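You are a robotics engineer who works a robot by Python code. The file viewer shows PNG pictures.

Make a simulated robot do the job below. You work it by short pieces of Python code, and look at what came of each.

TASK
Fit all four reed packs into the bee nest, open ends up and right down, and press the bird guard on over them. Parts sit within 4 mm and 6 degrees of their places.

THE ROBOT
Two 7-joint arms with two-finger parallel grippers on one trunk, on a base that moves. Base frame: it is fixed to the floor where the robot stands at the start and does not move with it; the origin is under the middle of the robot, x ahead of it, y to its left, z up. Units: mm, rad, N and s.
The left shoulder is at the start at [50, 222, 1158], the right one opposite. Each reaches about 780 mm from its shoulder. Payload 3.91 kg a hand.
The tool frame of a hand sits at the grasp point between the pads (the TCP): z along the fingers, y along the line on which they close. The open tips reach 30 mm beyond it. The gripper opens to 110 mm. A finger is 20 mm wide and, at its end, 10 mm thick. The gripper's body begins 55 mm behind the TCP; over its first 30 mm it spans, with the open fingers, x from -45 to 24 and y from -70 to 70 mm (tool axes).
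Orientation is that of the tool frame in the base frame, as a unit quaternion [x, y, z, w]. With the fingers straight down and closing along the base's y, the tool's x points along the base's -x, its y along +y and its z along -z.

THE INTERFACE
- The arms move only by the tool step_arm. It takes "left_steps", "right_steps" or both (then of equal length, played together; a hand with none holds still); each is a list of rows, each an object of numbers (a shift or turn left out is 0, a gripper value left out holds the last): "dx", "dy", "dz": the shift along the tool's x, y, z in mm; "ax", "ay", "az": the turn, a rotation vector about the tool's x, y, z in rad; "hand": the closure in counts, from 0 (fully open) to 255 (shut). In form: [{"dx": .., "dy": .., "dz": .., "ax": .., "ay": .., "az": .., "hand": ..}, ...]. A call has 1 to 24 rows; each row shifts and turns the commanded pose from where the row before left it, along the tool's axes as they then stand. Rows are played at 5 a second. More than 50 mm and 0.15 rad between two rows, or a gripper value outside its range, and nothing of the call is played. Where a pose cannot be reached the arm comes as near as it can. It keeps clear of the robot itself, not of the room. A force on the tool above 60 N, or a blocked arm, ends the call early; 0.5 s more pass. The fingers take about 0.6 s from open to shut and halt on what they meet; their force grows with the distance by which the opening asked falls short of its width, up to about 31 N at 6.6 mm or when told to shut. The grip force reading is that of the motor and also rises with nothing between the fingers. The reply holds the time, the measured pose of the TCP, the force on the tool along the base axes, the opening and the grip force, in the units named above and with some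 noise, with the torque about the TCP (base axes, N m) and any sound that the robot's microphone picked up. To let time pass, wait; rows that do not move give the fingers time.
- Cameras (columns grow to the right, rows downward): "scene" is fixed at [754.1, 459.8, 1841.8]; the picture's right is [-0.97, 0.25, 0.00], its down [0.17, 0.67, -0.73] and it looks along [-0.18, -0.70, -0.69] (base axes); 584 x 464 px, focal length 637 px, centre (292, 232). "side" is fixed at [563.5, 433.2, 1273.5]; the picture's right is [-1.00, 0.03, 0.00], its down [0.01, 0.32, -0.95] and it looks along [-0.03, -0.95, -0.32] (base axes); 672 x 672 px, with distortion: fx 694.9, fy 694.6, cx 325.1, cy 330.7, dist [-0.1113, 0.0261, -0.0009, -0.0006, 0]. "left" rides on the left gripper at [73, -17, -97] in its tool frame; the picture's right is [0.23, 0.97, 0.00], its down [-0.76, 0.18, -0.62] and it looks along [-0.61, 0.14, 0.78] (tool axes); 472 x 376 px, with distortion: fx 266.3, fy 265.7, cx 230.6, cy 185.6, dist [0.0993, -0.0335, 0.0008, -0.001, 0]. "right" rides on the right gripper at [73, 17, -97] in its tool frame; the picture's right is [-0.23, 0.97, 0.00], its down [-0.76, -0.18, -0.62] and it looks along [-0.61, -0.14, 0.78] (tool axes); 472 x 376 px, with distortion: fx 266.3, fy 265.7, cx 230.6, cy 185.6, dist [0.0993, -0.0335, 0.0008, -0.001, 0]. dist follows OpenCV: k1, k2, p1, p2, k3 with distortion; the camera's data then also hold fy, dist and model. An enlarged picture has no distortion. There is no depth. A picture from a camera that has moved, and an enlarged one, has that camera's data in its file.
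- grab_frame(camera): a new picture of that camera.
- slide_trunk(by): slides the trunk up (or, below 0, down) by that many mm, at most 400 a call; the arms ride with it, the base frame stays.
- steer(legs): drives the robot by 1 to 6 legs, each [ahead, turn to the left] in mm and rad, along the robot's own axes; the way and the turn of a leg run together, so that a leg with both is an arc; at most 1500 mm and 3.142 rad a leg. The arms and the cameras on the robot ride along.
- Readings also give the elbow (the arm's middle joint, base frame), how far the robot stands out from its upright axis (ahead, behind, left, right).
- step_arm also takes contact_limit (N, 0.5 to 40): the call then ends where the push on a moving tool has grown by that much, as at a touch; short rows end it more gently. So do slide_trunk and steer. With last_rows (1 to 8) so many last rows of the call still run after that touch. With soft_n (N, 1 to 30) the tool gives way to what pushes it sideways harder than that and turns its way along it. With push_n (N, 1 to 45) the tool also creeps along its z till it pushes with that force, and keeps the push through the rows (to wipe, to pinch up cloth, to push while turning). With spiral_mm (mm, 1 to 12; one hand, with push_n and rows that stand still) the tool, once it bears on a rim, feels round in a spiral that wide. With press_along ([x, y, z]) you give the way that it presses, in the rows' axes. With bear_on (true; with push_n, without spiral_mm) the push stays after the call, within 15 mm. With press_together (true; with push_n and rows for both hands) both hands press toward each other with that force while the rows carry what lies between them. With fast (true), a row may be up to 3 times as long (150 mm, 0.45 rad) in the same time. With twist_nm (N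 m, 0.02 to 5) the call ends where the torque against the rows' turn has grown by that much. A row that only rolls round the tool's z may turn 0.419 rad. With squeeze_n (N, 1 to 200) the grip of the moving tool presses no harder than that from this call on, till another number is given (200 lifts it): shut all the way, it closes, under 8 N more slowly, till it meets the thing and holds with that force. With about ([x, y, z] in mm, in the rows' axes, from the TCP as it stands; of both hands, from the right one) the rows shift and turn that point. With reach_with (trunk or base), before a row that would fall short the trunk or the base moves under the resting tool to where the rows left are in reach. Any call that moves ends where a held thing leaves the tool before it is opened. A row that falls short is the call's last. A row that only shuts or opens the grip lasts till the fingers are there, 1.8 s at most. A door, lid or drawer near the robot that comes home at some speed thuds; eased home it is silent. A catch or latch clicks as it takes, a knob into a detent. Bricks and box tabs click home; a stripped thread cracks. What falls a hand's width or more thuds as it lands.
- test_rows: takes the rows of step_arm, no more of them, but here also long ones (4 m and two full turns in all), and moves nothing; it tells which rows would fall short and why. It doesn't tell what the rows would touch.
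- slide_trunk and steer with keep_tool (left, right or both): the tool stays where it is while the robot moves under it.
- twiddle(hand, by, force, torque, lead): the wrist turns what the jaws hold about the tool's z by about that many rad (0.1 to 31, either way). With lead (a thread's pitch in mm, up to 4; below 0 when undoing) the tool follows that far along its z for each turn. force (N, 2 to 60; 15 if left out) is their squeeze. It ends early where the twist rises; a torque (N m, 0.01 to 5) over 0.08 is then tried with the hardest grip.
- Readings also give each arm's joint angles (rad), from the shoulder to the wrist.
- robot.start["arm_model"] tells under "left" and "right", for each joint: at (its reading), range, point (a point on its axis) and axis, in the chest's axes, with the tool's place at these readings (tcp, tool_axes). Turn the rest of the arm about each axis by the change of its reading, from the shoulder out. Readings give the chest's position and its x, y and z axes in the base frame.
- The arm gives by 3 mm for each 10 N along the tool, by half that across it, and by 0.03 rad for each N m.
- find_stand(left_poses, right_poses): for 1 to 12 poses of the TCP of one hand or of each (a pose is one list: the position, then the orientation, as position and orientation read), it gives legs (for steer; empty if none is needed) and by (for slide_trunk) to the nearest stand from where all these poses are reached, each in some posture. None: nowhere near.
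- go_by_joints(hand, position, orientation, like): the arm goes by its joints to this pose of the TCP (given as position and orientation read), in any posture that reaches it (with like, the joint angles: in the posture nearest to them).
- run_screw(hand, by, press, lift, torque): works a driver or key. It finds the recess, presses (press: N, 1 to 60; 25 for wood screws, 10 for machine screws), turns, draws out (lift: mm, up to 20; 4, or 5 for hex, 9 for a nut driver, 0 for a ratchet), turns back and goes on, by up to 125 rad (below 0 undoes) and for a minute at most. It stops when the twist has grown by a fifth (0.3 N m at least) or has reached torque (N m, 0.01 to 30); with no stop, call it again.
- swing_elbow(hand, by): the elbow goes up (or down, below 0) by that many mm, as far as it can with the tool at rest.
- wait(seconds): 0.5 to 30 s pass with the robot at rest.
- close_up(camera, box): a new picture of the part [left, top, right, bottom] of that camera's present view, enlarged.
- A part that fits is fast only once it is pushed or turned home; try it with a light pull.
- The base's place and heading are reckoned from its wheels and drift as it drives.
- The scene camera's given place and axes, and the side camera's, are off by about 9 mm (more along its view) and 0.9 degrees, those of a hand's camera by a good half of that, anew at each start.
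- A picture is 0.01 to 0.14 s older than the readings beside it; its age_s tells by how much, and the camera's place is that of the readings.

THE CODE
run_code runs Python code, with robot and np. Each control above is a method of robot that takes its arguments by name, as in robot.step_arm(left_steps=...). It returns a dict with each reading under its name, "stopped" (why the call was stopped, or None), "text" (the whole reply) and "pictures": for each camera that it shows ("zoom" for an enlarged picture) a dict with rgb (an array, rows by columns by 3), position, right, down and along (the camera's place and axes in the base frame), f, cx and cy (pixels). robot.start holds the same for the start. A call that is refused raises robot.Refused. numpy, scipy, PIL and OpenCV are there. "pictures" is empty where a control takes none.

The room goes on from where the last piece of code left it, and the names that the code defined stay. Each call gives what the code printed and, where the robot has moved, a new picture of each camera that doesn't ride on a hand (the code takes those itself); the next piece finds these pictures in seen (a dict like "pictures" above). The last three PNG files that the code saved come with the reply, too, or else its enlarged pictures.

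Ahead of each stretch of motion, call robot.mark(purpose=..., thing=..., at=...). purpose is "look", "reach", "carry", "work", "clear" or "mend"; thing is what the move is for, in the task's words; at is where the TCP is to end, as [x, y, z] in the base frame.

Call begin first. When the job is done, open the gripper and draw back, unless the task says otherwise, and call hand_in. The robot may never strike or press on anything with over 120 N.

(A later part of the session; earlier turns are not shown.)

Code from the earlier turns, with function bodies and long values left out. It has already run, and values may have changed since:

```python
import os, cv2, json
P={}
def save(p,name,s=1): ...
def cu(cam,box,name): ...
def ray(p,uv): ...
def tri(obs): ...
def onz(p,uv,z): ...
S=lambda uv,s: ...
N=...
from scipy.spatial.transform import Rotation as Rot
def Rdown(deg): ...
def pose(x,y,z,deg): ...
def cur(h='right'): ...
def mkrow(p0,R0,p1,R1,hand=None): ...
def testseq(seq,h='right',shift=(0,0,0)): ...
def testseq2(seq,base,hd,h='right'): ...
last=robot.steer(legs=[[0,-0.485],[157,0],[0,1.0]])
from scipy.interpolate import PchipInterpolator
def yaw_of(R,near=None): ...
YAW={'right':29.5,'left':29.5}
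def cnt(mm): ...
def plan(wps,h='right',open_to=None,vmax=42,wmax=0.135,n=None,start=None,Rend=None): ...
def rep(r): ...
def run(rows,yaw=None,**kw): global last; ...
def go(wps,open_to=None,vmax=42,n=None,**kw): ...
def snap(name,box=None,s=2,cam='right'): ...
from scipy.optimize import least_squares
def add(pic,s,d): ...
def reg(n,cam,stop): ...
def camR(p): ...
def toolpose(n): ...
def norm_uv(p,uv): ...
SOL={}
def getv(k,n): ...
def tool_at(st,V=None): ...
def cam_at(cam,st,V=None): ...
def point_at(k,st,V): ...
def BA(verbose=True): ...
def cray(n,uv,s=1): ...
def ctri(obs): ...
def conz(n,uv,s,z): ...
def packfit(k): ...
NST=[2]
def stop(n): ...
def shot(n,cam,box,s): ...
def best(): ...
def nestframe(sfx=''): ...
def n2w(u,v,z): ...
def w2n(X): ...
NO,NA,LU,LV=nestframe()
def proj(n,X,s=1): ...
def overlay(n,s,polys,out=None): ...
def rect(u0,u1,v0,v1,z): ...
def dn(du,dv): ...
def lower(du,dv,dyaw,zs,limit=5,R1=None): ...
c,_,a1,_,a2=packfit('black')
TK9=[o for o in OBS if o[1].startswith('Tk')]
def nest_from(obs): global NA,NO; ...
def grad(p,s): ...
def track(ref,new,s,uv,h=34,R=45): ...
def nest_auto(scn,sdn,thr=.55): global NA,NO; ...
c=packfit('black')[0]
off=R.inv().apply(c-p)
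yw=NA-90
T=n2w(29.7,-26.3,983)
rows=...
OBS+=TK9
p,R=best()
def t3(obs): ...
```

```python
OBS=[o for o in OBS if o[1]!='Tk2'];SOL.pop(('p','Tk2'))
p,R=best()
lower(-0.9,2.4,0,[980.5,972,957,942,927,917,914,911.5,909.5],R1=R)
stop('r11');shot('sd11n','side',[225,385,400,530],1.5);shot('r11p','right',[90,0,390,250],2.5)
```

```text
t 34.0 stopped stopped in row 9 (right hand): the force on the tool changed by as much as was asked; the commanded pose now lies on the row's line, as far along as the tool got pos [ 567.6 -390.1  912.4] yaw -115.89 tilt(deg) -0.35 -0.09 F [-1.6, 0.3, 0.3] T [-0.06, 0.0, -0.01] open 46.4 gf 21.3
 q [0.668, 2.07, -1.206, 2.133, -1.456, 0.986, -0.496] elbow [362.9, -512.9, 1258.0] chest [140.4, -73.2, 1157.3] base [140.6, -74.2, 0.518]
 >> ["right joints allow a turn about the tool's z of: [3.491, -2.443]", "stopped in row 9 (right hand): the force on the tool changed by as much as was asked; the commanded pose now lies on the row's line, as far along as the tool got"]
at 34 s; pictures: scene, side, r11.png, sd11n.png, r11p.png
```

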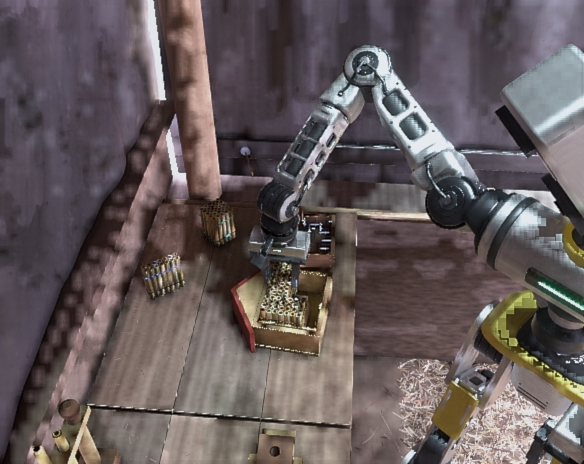

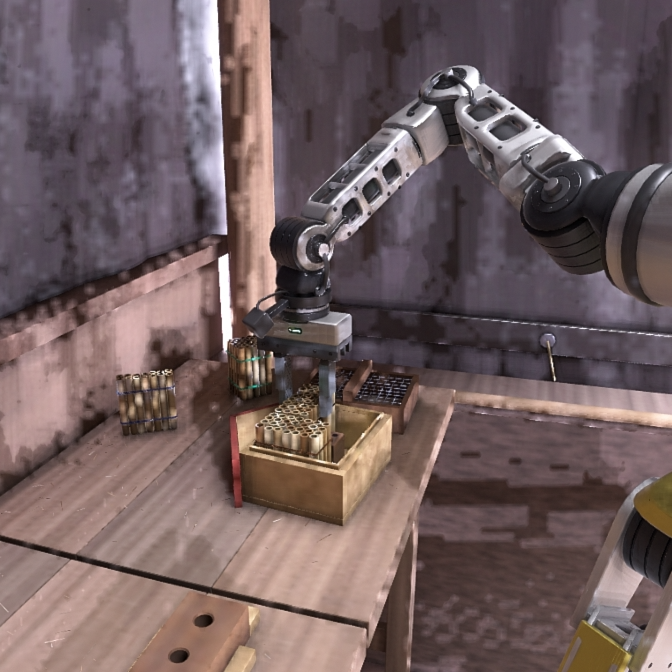

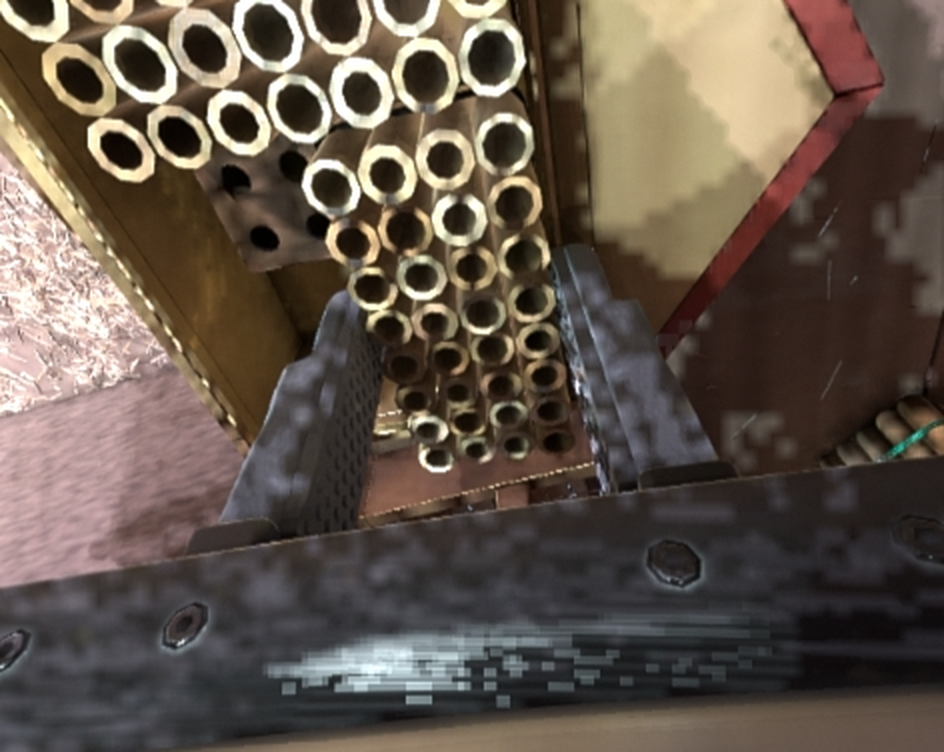

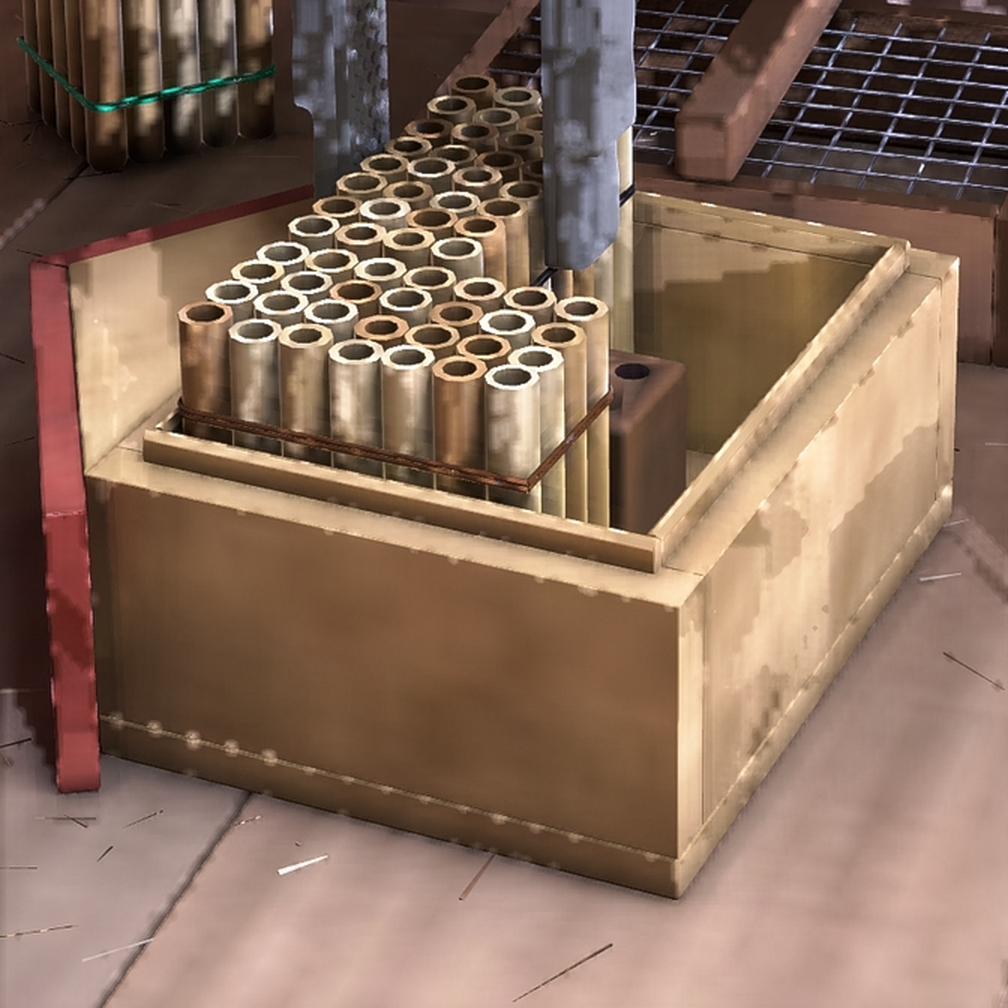

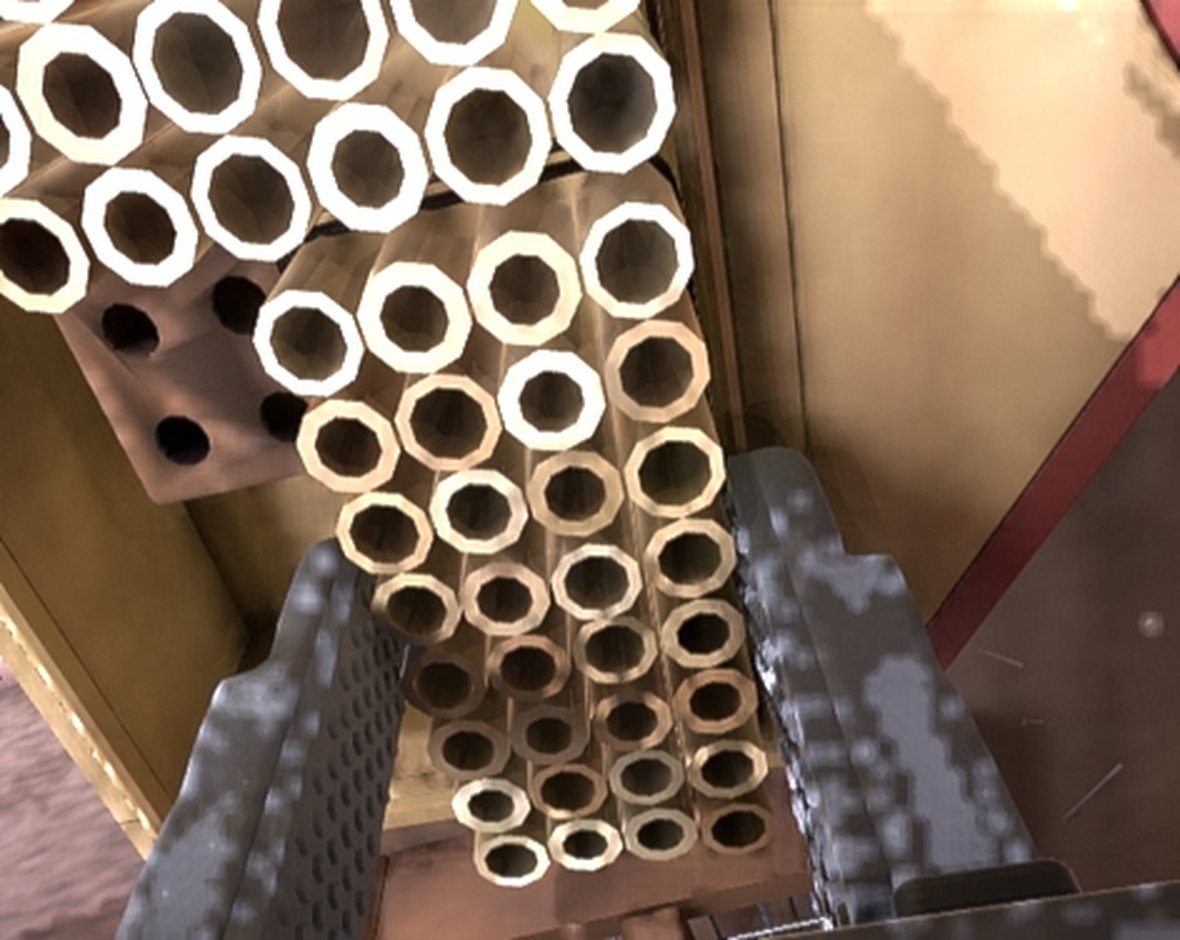

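```python
def Rl(yaw,lean): return Rdown(yaw)*Rot.from_rotvec([0,np.radians(lean),0])
def plan5(wps,lean0,vmax=42,wmax=0.13,n=None,start=None):
    p0,R0=start or best();y0=yaw_of(R0,YAW['right'])
    W=np.array([[*p0,y0,lean0]]+[list(w) for w in wps],float)
    def ln(Q):
        d=np.diff(Q,axis=0);return np.maximum(np.linalg.norm(d[:,:3],axis=1)/vmax,np.radians(np.linalg.norm(d[:,3:],axis=1))/wmax)
    s=np.r_[0,np.cumsum(ln(W)+1e-3)];f=PchipInterpolator(s,W);ss=np.linspace(0,s[-1],400);c=np.r_[0,np.cumsum(ln(f(ss))+1e-9)]
    if n is None:n=int(np.ceil(c[-1]))+1
    w=np.ones(n)
    if n>=3:w[0]=w[-1]=.5
    pts=f(np.interp(np.cumsum(w)/w.sum()*c[-1],c,ss));rows=[];p,R=p0,R0
    for q in pts:
        Q=Rl(q[3],q[4]);rows.append(mkrow(p,R,q[:3],Q));p,R=q[:3],Q
    return rows
p,R=best();c,_,a1,_,a2=packfit('bl');print(c,a1,a2)
e=np.array([np.cos(np.radians(a1)),np.sin(np.radians(a1)),0]);yw=a1-180
Gp=c-30.3*e;Gp[2]=c[2]+12.2;print('grasp',Gp)
rows=plan5([(p[0]+1,p[1],944,-116,0),(p[0]+45,p[1]-30,962,-128,5),(Gp[0]-28,Gp[1]+2,954,yw+3,19),(Gp[0],Gp[1],933,yw,20)],0)
for i,r_ in enumerate(rows):
    if i>=3:r_['hand']=int(cnt(max(42,58-4*(i-2))))
# test on through grasp, lift and placing
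Q=Rl(yw,20);h=np.array([Gp[0],Gp[1],933]);seq=[(Gp,Q),(Gp+[-20,0,110],Q),(n2w(-42,-0.3,1010),Rl(NA-90,20)),(n2w(-42,-0.3,911),Rl(NA-90,20))];ex=[];a,A_=h,Q
for b,B_ in seq: ex.append(mkrow(a,A_,b,B_));a,A_=b,B_
tx=robot.test_rows(right_steps=rows+ex)['text'];print(len(rows),tx)
if 'every row' in tx:
    robot.mark(purpose='clear',thing='black-tied reed pack',at=[p[0],p[1],944])
    run([{'hand':int(cnt(58))}])
    robot.mark(purpose='reach',thing='blue-tied reed pack',at=list(map(float,Gp)))
    run(rows,yaw=yw)
    stop('r12');shot('sc12n','scene',[228,255,342,362],2);shot('r12p','right',[120,10,380,230],2.5);shot('sd12','side',[85,270,235,445],1.5);shot('sd12n','side',[225,385,400,530],1.5)
```

```text
[ 803.1 -503.8  888.8] 15.437916603985554 105.06936859059
grasp [ 773.9 -511.9  901. ]
10 every row is in reach
t 34.6 stopped None pos [ 569.9 -387.7  912.8] yaw -115.89 tilt(deg) -0.35 -0.09 F [0.6, -0.3, 0.4] T [0.01, 0.01, 0.01] open 58.2 gf 0.0
 q [0.668, 2.068, -1.204, 2.129, -1.454, 0.988, -0.497] elbow [362.6, -512.3, 1258.7] chest [140.5, -73.2, 1157.4] base [140.6, -74.1, 0.518]
 >> ['left_mean force: [-0.21, -0.01, 0.07]', 'right_mean force: [-0.38, 0.21, 0.22]', "right joints allow a turn about the tool's z of: [3.491, -2.443]"]
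t 37.0 stopped None pos [ 774.1 -512.7  933.2] yaw -164.54 tilt(deg) 18.84 5.51 F [0.3, -0.1, 0.0] T [0.01, 0.01, -0.01] open 42.0 gf 0.1
 q [0.705, 1.712, -1.049, 1.168, -1.206, 0.976, -0.349] elbow [433.2, -503.8, 1184.0] chest [140.7, -73.3, 1157.4] base [140.6, -74.1, 0.518]
 >> ["right joints allow a turn about the tool's z of: [3.316, -2.618]"]
at 37 s; pictures: scene, side, r12p.png, sd12.png, sd12n.png
```

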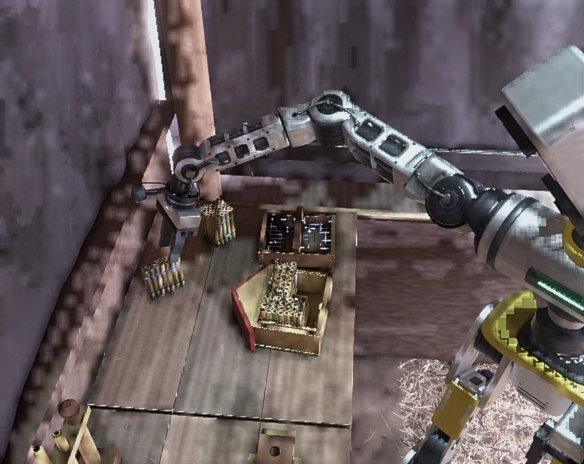

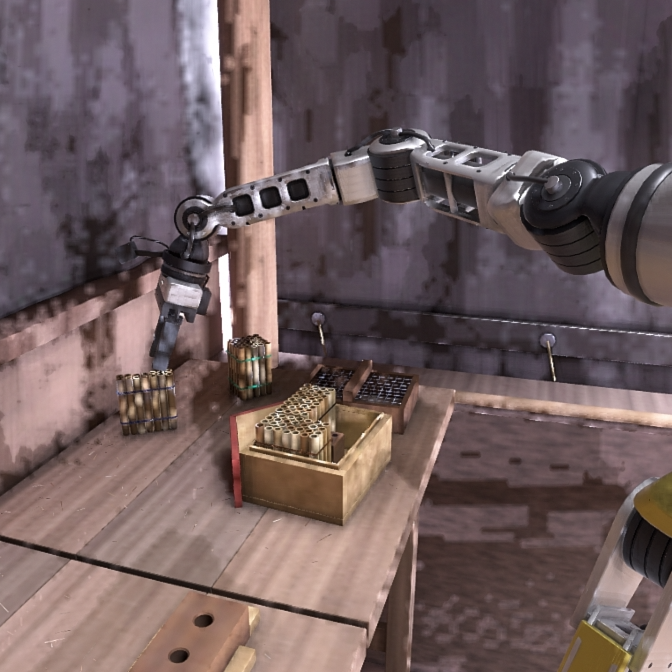

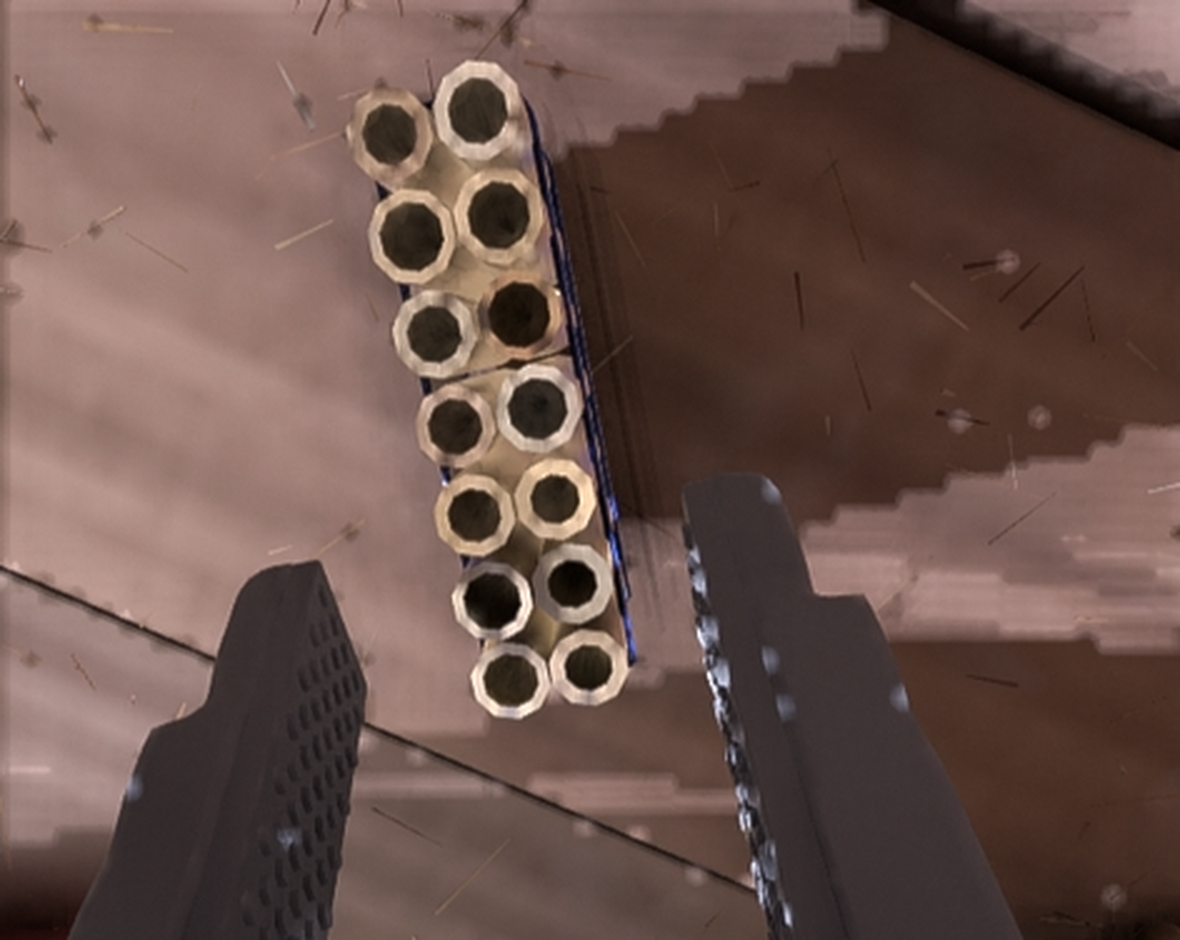

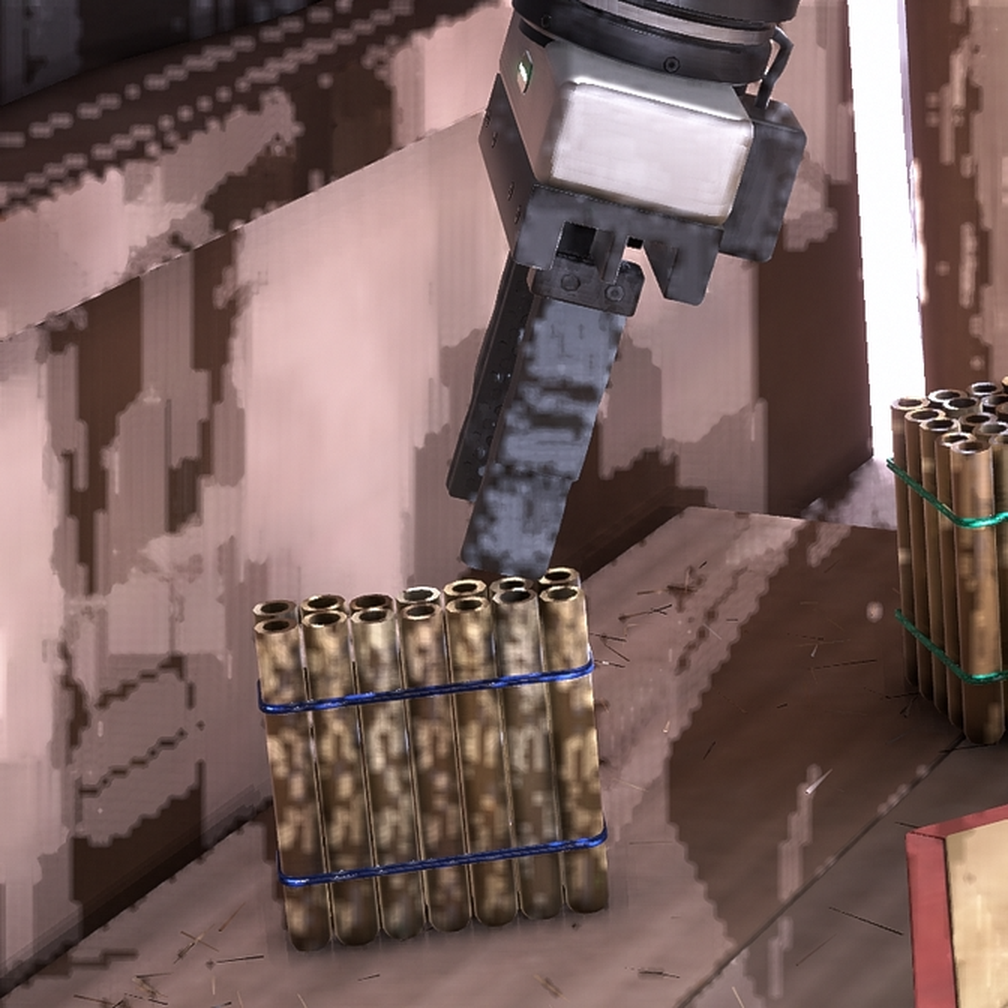

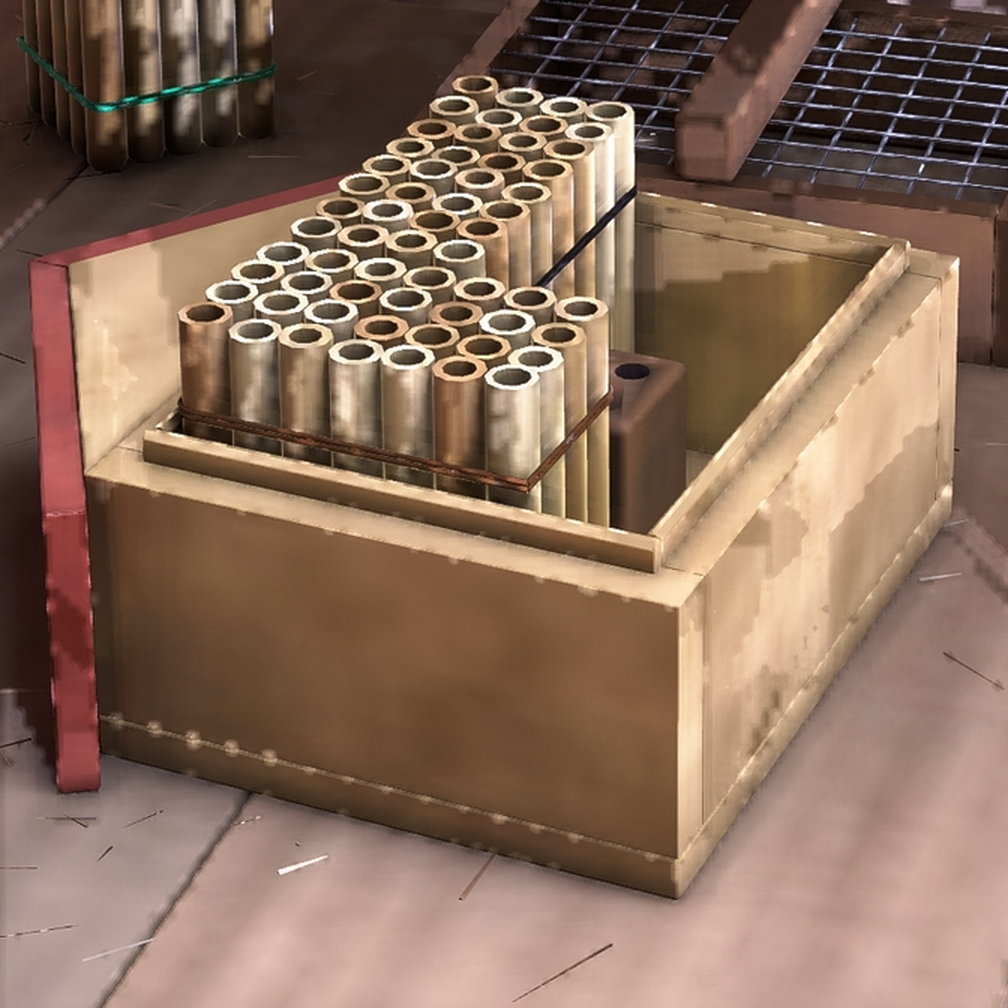

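```python
add('r12p',2.5,{'bl0':(389,133),'bl3':(478,110),'bl1':(510,680),'bl2':(588,667),'F++':(683,487),'F+-':(318,561),'F--':(367,688)})
add('sd12',1.5,dict(bl0=(275,625),bl1=(561,593),bl2=(559,575),bl3=(273,608)))
BA(False);nest_auto('sc12n','sd12n')
p,R=best();c,_,a1,_,a2=packfit('bl');print(c,a1,a2,p,yaw_of(R,-164),np.degrees(R.apply([0,1,0])[2]))
e=np.array([np.cos(np.radians(a1)),np.sin(np.radians(a1)),0]);Gp=c-30.3*e;Gp[2]=c[2]+12.4
rows=[mkrow(p+(Gp-p)*a,R,p+(Gp-p)*b,R) for a,b in((0,.4),(.4,.8),(.8,1))]
run(rows,contact_limit=6)
if not last['stopped']:
    run([{'hand':255}],squeeze_n=24)
stop('r13');shot('r13p','right',[120,30,380,260],2.5);shot('sd13','side',[85,240,235,445],1.5)
```

```text
rms mm 0.24 worst [('r1', 'apex', [0.3, -1.5]), ('sd8', 'F--', [-0.5, -1.2]), ('r2p', 'apex', [-1.1, -0.1]), ('r3p', 'F-+', [-0.3, -1.1]), ('r1', 'h4', [-1.0, -0.2]), ('r8p', 'F--', [0.1, 1.0])]
nest shift [0.92, -0.47, -0.02] rms 0.11 n 16
[ 803.4 -504.   888.7] 15.397756015648485 105.0736210649417 [ 774.1 -511.9  933.3] -164.59567881574637 -0.3084761828562552
t 38.7 stopped None pos [ 773.1 -512.7  901.3] yaw -164.43 tilt(deg) 18.94 5.54 F [0.8, 0.0, -0.9] T [0.03, -0.03, -0.03] open 42.0 gf 0.0
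 q [0.674, 1.679, -1.107, 1.15, -1.169, 0.89, -0.375] elbow [440.8, -500.5, 1174.7] chest [140.5, -73.3, 1157.4] base [140.6, -74.1, 0.518]
 >> ["right joints allow a turn about the tool's z of: [3.316, -2.618]"]
t 39.8 stopped None pos [ 773.1 -512.7  901.3] yaw -164.43 tilt(deg) 18.94 5.54 F [-0.3, -0.7, 0.4] T [0.04, -0.02, 0.0] open 22.2 gf 21.1
 q [0.674, 1.679, -1.107, 1.15, -1.169, 0.888, -0.375] elbow [440.8, -500.5, 1174.7] chest [140.5, -73.2, 1157.4] base [140.6, -74.1, 0.518]
 >> ['left_mean force: [0.22, 0.32, -0.06]', 'right_mean force: [-0.19, 0.19, 0.06]', "right joints allow a turn about the tool's z of: [3.316, -2.618]"]
at 40 s; pictures: scene, side, r13.png, r13p.png, sd13.png
```

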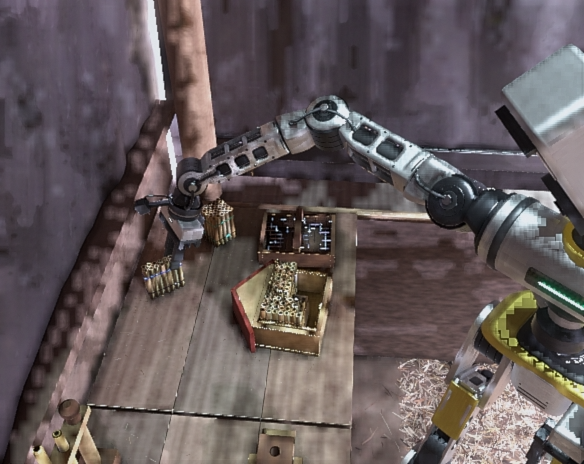

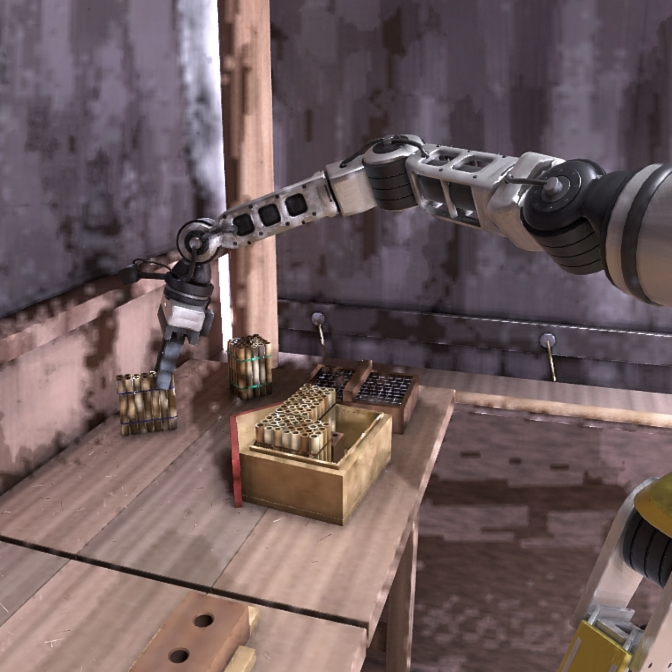

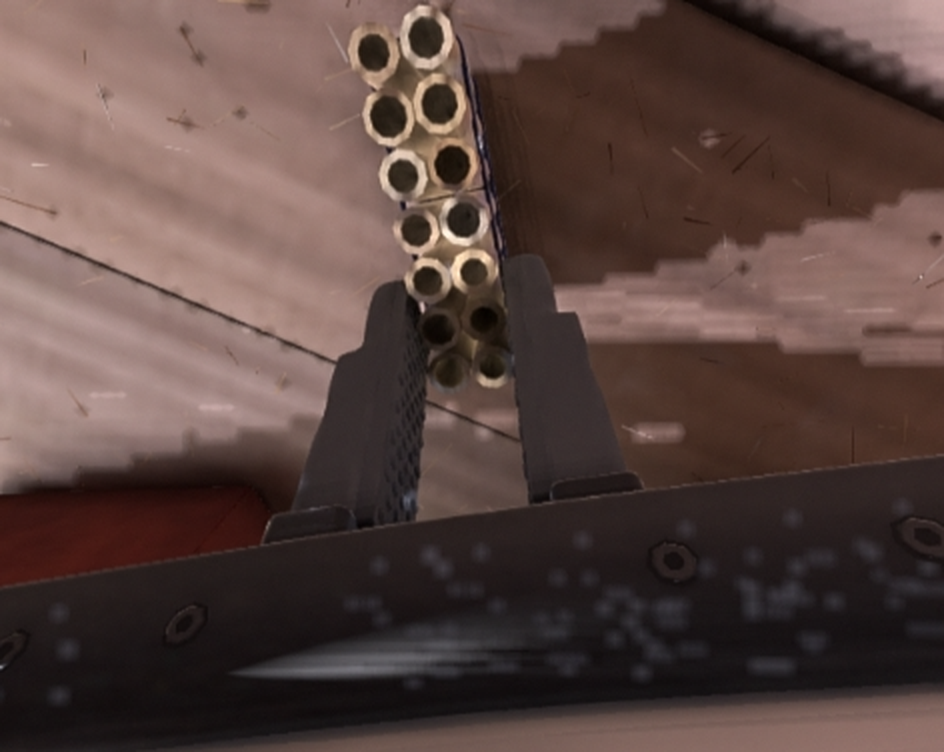

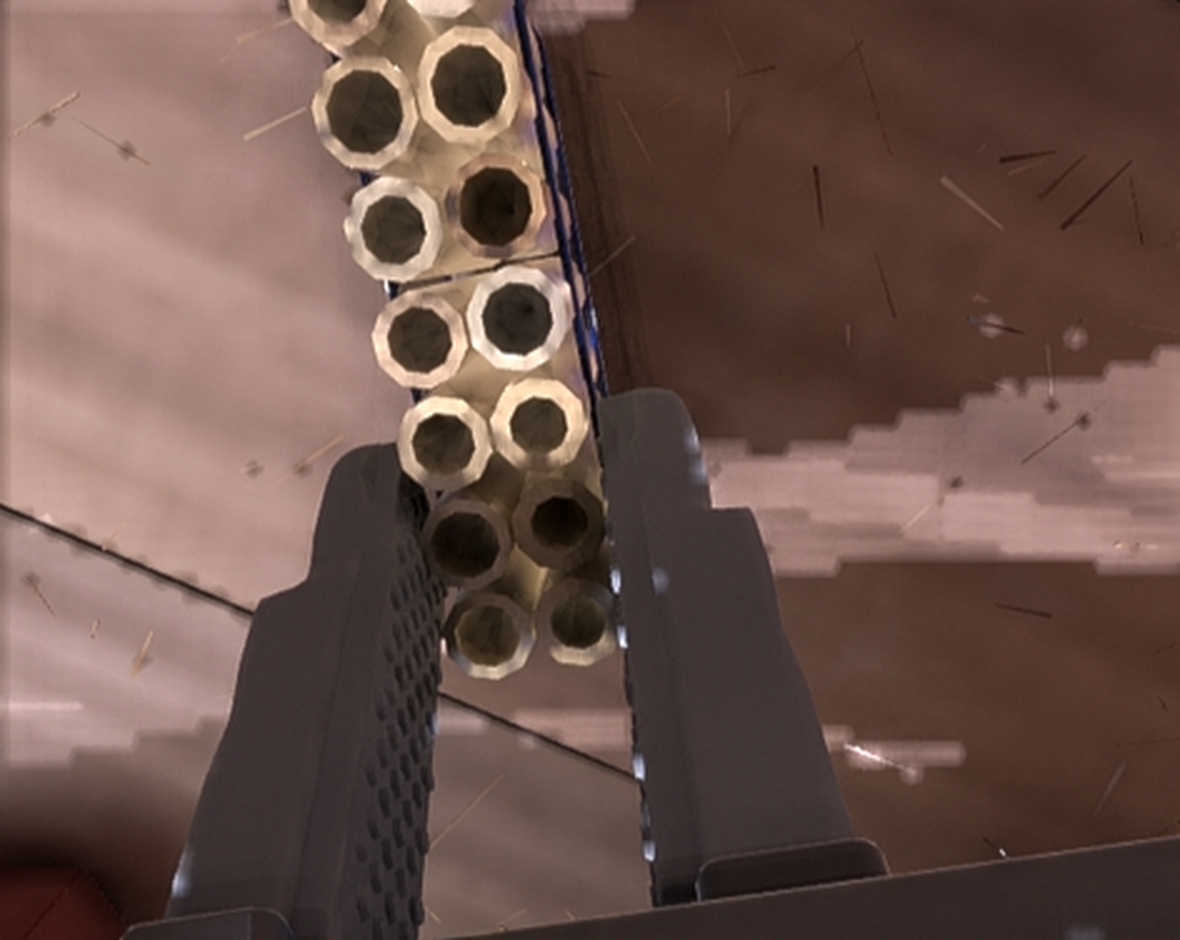

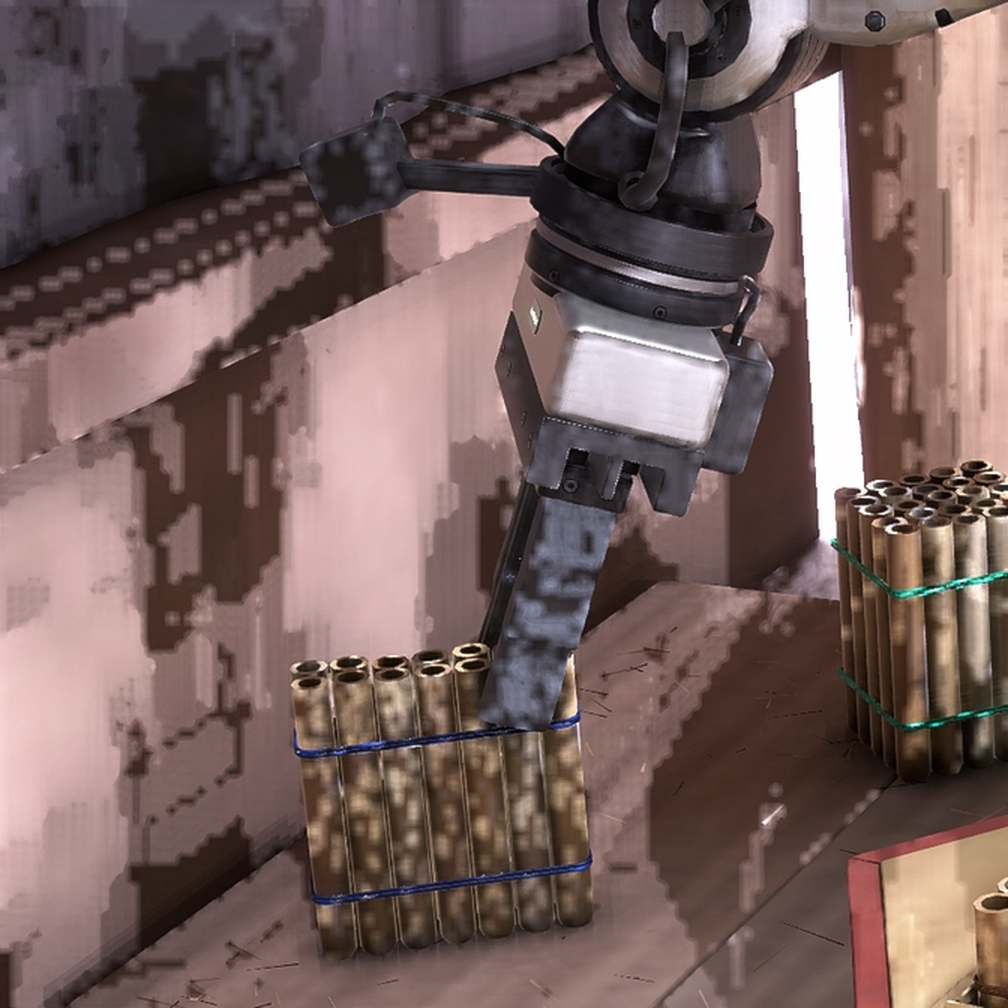

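```python
add('r13',2,{'bl0':(374,53),'bl3':(426,37)});add('r13p',2.5,{'bl1':(489,635),'bl2':(578,622)})
BA(False);nest_auto('sc12n','sd12n')
print('black vs brown',[w2n(conz('r11p',uv,2.5,899)) for uv in [(613,102),(637,260),(308,343),(511,859),(736,828)]])
p,R=best();c,_,a1,_,a2=packfit('bl');off=R.inv().apply(c-p);lean=np.degrees(np.arccos(-R.apply([0,0,1])[2]));print(off,lean)
yw=NA-90;Q=Rl(yw,lean);T=n2w(-43.2,29.6,969.5)-Q.apply(off);y0=yaw_of(R,-164)
rows=plan5([(p[0]-3,p[1]+1,945,y0,lean),(p[0]-50,p[1]+25,1012,y0+8,lean),(T[0]+32,T[1]-20,1024,yw-3,lean),(T[0],T[1],1010,yw,lean),(T[0],T[1],T[2],yw,lean)],lean,vmax=36)
print(len(rows),robot.test_rows(right_steps=rows)['text'])
robot.mark(purpose='carry',thing='blue-tied reed pack',at=[T[0],T[1],911])
run(rows,yaw=yw);print(T)
stop('r14');shot('r14p','right',[100,0,380,240],2.5);shot('sd14','side',[240,330,410,500],1.5);shot('sc14','scene',[240,235,345,360],2)
```

```text
rms mm 0.24 worst [('r1', 'apex', [0.3, -1.5]), ('sd8', 'F--', [-0.5, -1.2]), ('r2p', 'apex', [-1.1, -0.1]), ('r3p', 'F-+', [-0.3, -1.0]), ('r1', 'h4', [-1.0, -0.2]), ('sd4', 'F+-', [0.7, 0.7])]
nest shift [0.92, -0.47, -0.02] rms 0.11 n 16
black vs brown [array([ 48.2,  30.2, 899. ]), array([ 48. ,  16.2, 899. ]), array([ 13.1,  15.6, 899. ]), array([ 13.9, -66.3, 899. ]), array([ 48.3, -67.1, 899. ])]
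[25.2 -0.2 22.4] 20.1193307949812
13 every row is in reach
t 42.9 stopped None pos [ 511.3 -336.3  981.2] yaw -115.89 tilt(deg) 8.94 17.60 F [-0.7, -0.7, -0.3] T [0.0, 0.01, -0.02] open 22.2 gf 20.9
 q [1.033, 2.416, -1.356, 2.423, -1.18, 0.888, -0.709] elbow [248.9, -511.9, 1271.6] chest [139.0, -73.7, 1157.9] base [140.6, -74.1, 0.518]
 >> ["right joints allow a turn about the tool's z of: [4.189, -2.443]"]
[ 512.7 -335.3  981.9]
at 43 s; pictures: scene, side, r14p.png, sd14.png, sc14.png
```

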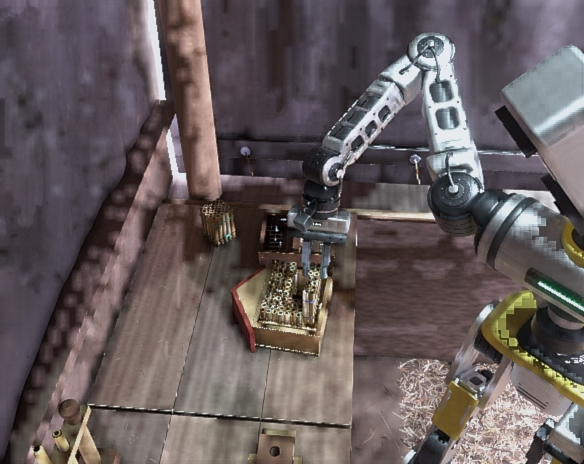

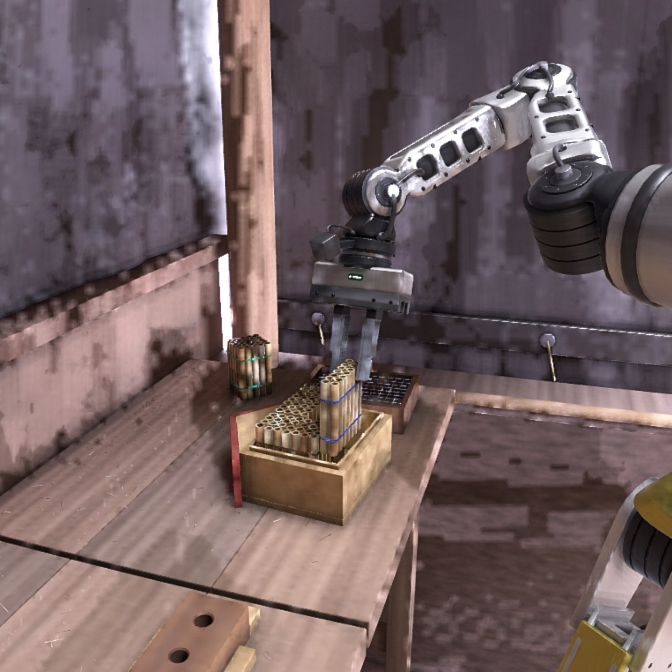

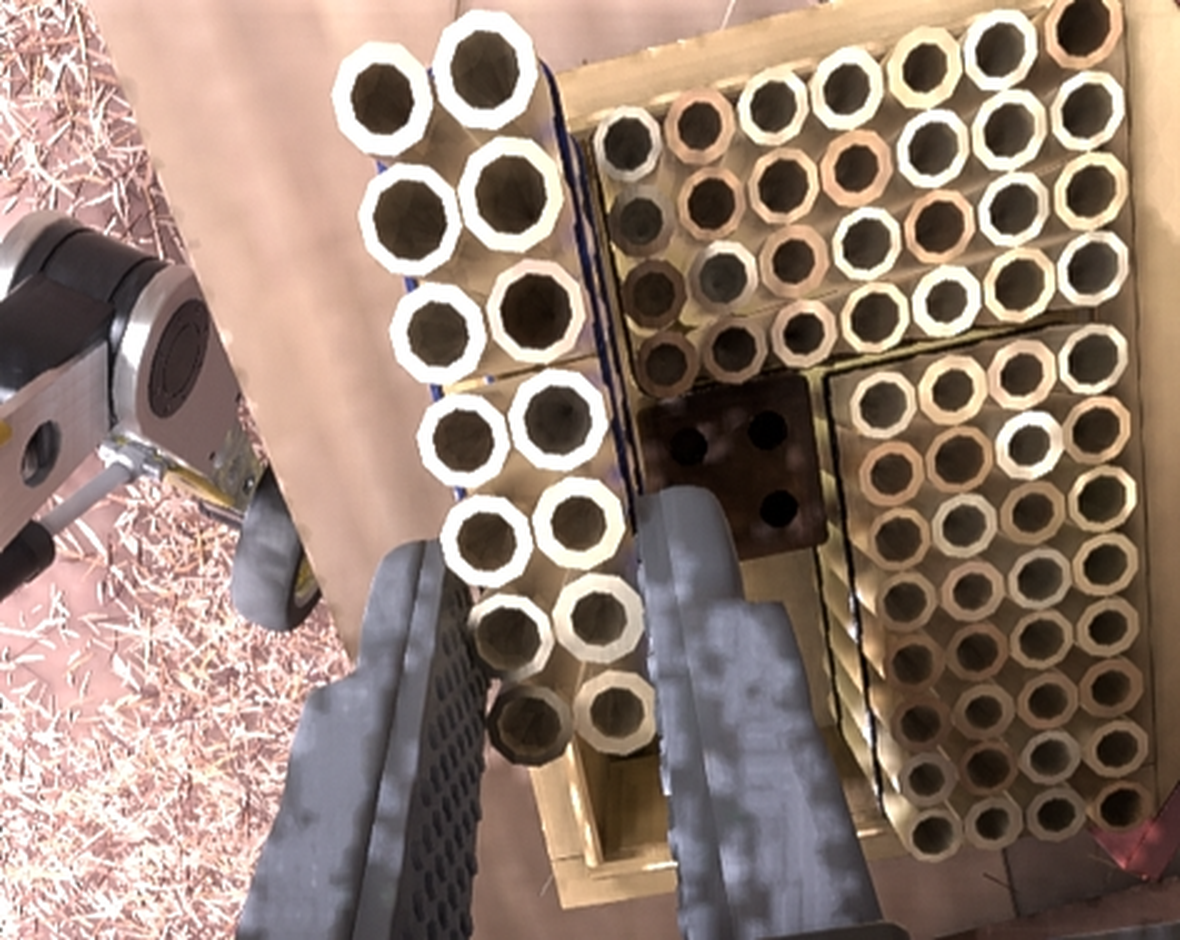

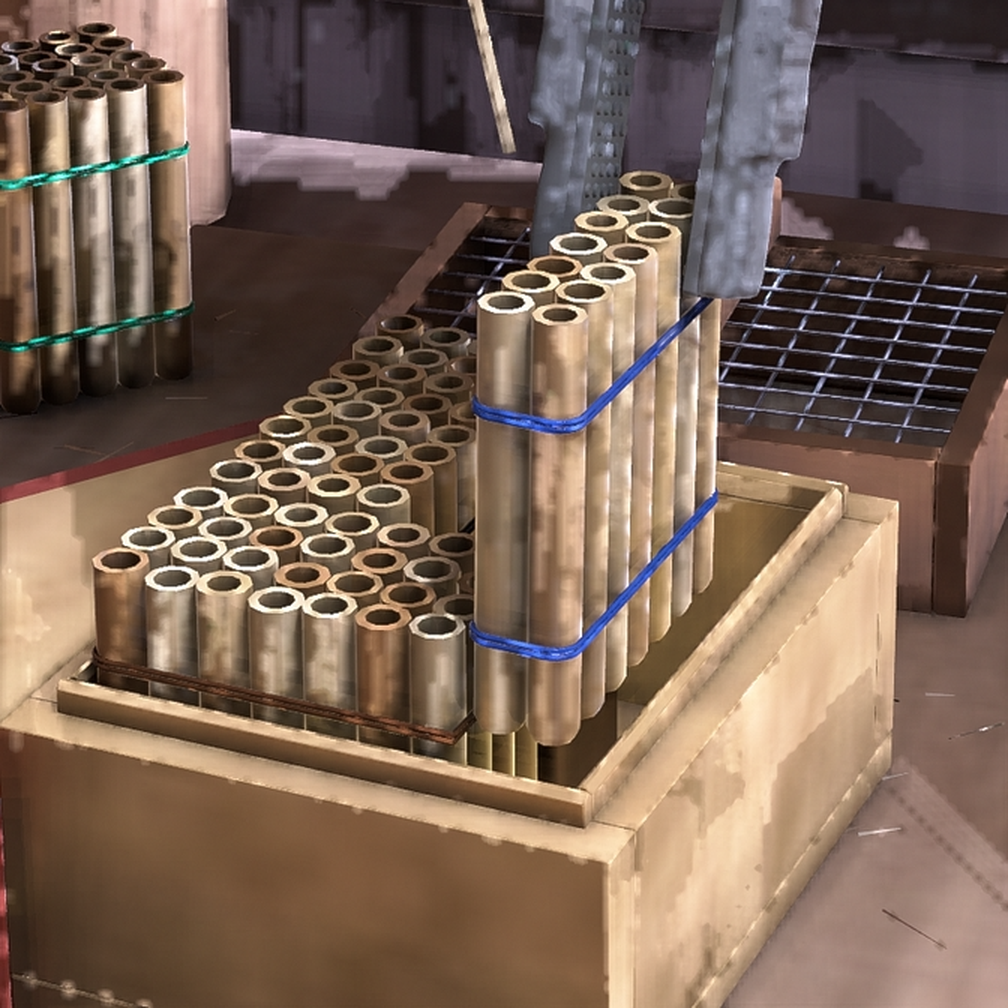

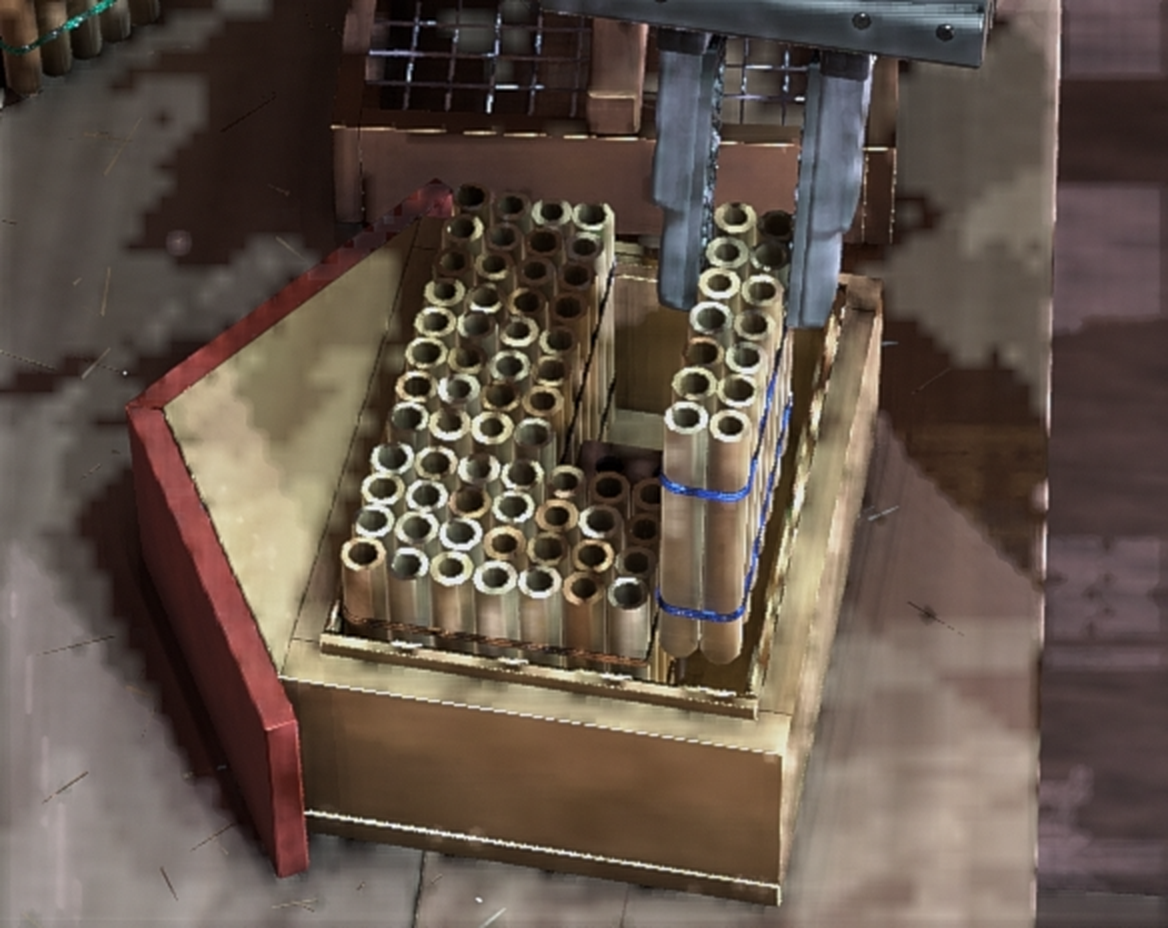

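```python
add('r14p',2.5,dict(Tl0=(382,98),Tl3=(486,69),Tl2=(616,711),Tl1=(529,724),nb1=(628,143),nb0=(1085,27),nk3=(1120,806),nk2=(934,834)))
add('sd14',1.5,dict(Tl0=(560,315),Tl3=(507,302),Tl2=(647,181),nb1=(437,625),nb0=(120,560),nk3=(401,325)))
add('sc14',2,dict(Tl0=(729,425),Tl3=(686,417),Tl2=(735,217),Tl1=(775,224),nb1=(628,593),nb0=(363,554),nk3=(471,196),nk2=(593,215)))
add('sd12n',1.5,dict(nk2=(609,109)))
BA(False);nest_auto('sc12n','sd12n')
p,R=best();print('tcp',p,w2n(p),yaw_of(R,-115),SOL[('s',NST[0])],'roll',np.degrees(R.apply([0,1,0])[2]))
for i in range(4):print(i,SOL[('p','Tl%d'%i)],w2n(point_at('Tl%d'%i,NST[0],SOL)))
for k in ['nb0','nb1','nk2','nk3']:print(k,w2n(SOL[('p',k)]))
print('twine up',t3([('sd14',(473,409),1.5),('sc14',(662,480),2)]),t3([('sd14',(572,428),1.5),('sc14',(738,498),2)]))
print('twine lo',t3([('sd14',(471,632),1.5),('sc14',(659,602),2)]),t3([('sd14',(568,657),1.5),('sc14',(731,617),2)]))
Xs=np.array([point_at('Tl%d'%i,NST[0],SOL) for i in range(4)]);cc=w2n(Xs.mean(0));print('centre',cc)
pl=[(rect(cc[0]-11.25,cc[0]+11.25,cc[1]-41.25,cc[1]+41.25,z),(0,255,255)) for z in (cc[2],cc[2]-78)]+[([n2w(cc[0]+a,cc[1]+b,cc[2]),n2w(cc[0]+a,cc[1]+b,cc[2]-88)],(255,0,255)) for a,b in((11.25,35.5),(-11.25,35.5),(-11.25,-35.5))]
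overlay('sd14',1.5,pl);overlay('sc14',2,pl)
```

```text
rms mm 0.23 worst [('r1', 'apex', [0.3, -1.5]), ('sd8', 'F--', [-0.5, -1.2]), ('r2p', 'apex', [-1.1, -0.1]), ('r3p', 'F-+', [-0.3, -1.0]), ('sd4', 'F+-', [0.7, 0.7]), ('r8p', 'F--', [0.1, 1.0])]
nest shift [0.92, -0.47, -0.02] rms 0.11 n 16
tcp [ 512.8 -335.9  980.7] [-42.6  -2.4 980.7] -115.86897356678159 [ 0.4 -0.1 -0.4 -0.   0.3 -0.3] roll 0.32071235123746006
0 [58.4 -5.6 34. ] [-48.   64.2 968.9]
1 [-6.8 -5.4  9.7] [-47.9  -5.4 969.2]
2 [-7.4  5.3  9.9] [-37.2  -6.  968.9]
3 [58.6  5.4 33.3] [-36.9  64.1 969.6]
nb0 [ 48.2  65.8 899.5]
nb1 [-22.3  65.7 899.3]
nk2 [ 12.9 -64.8 899.2]
nk3 [ 47.5 -65.5 899. ]
twine up (array([-31.4,  67.3, 947.9]), [0.19, 0.19]) (array([-51.8,  69. , 948.1]), [0.63, 0.63])
twine lo (array([-30.9,  68.4, 901. ]), [0.09, 0.09]) (array([-50.3,  67.6, 898.9]), [0.64, 0.64])
centre [-42.5  29.2 969.2]
at 43 s; pictures: sd14_o.png, sc14_o.png
```

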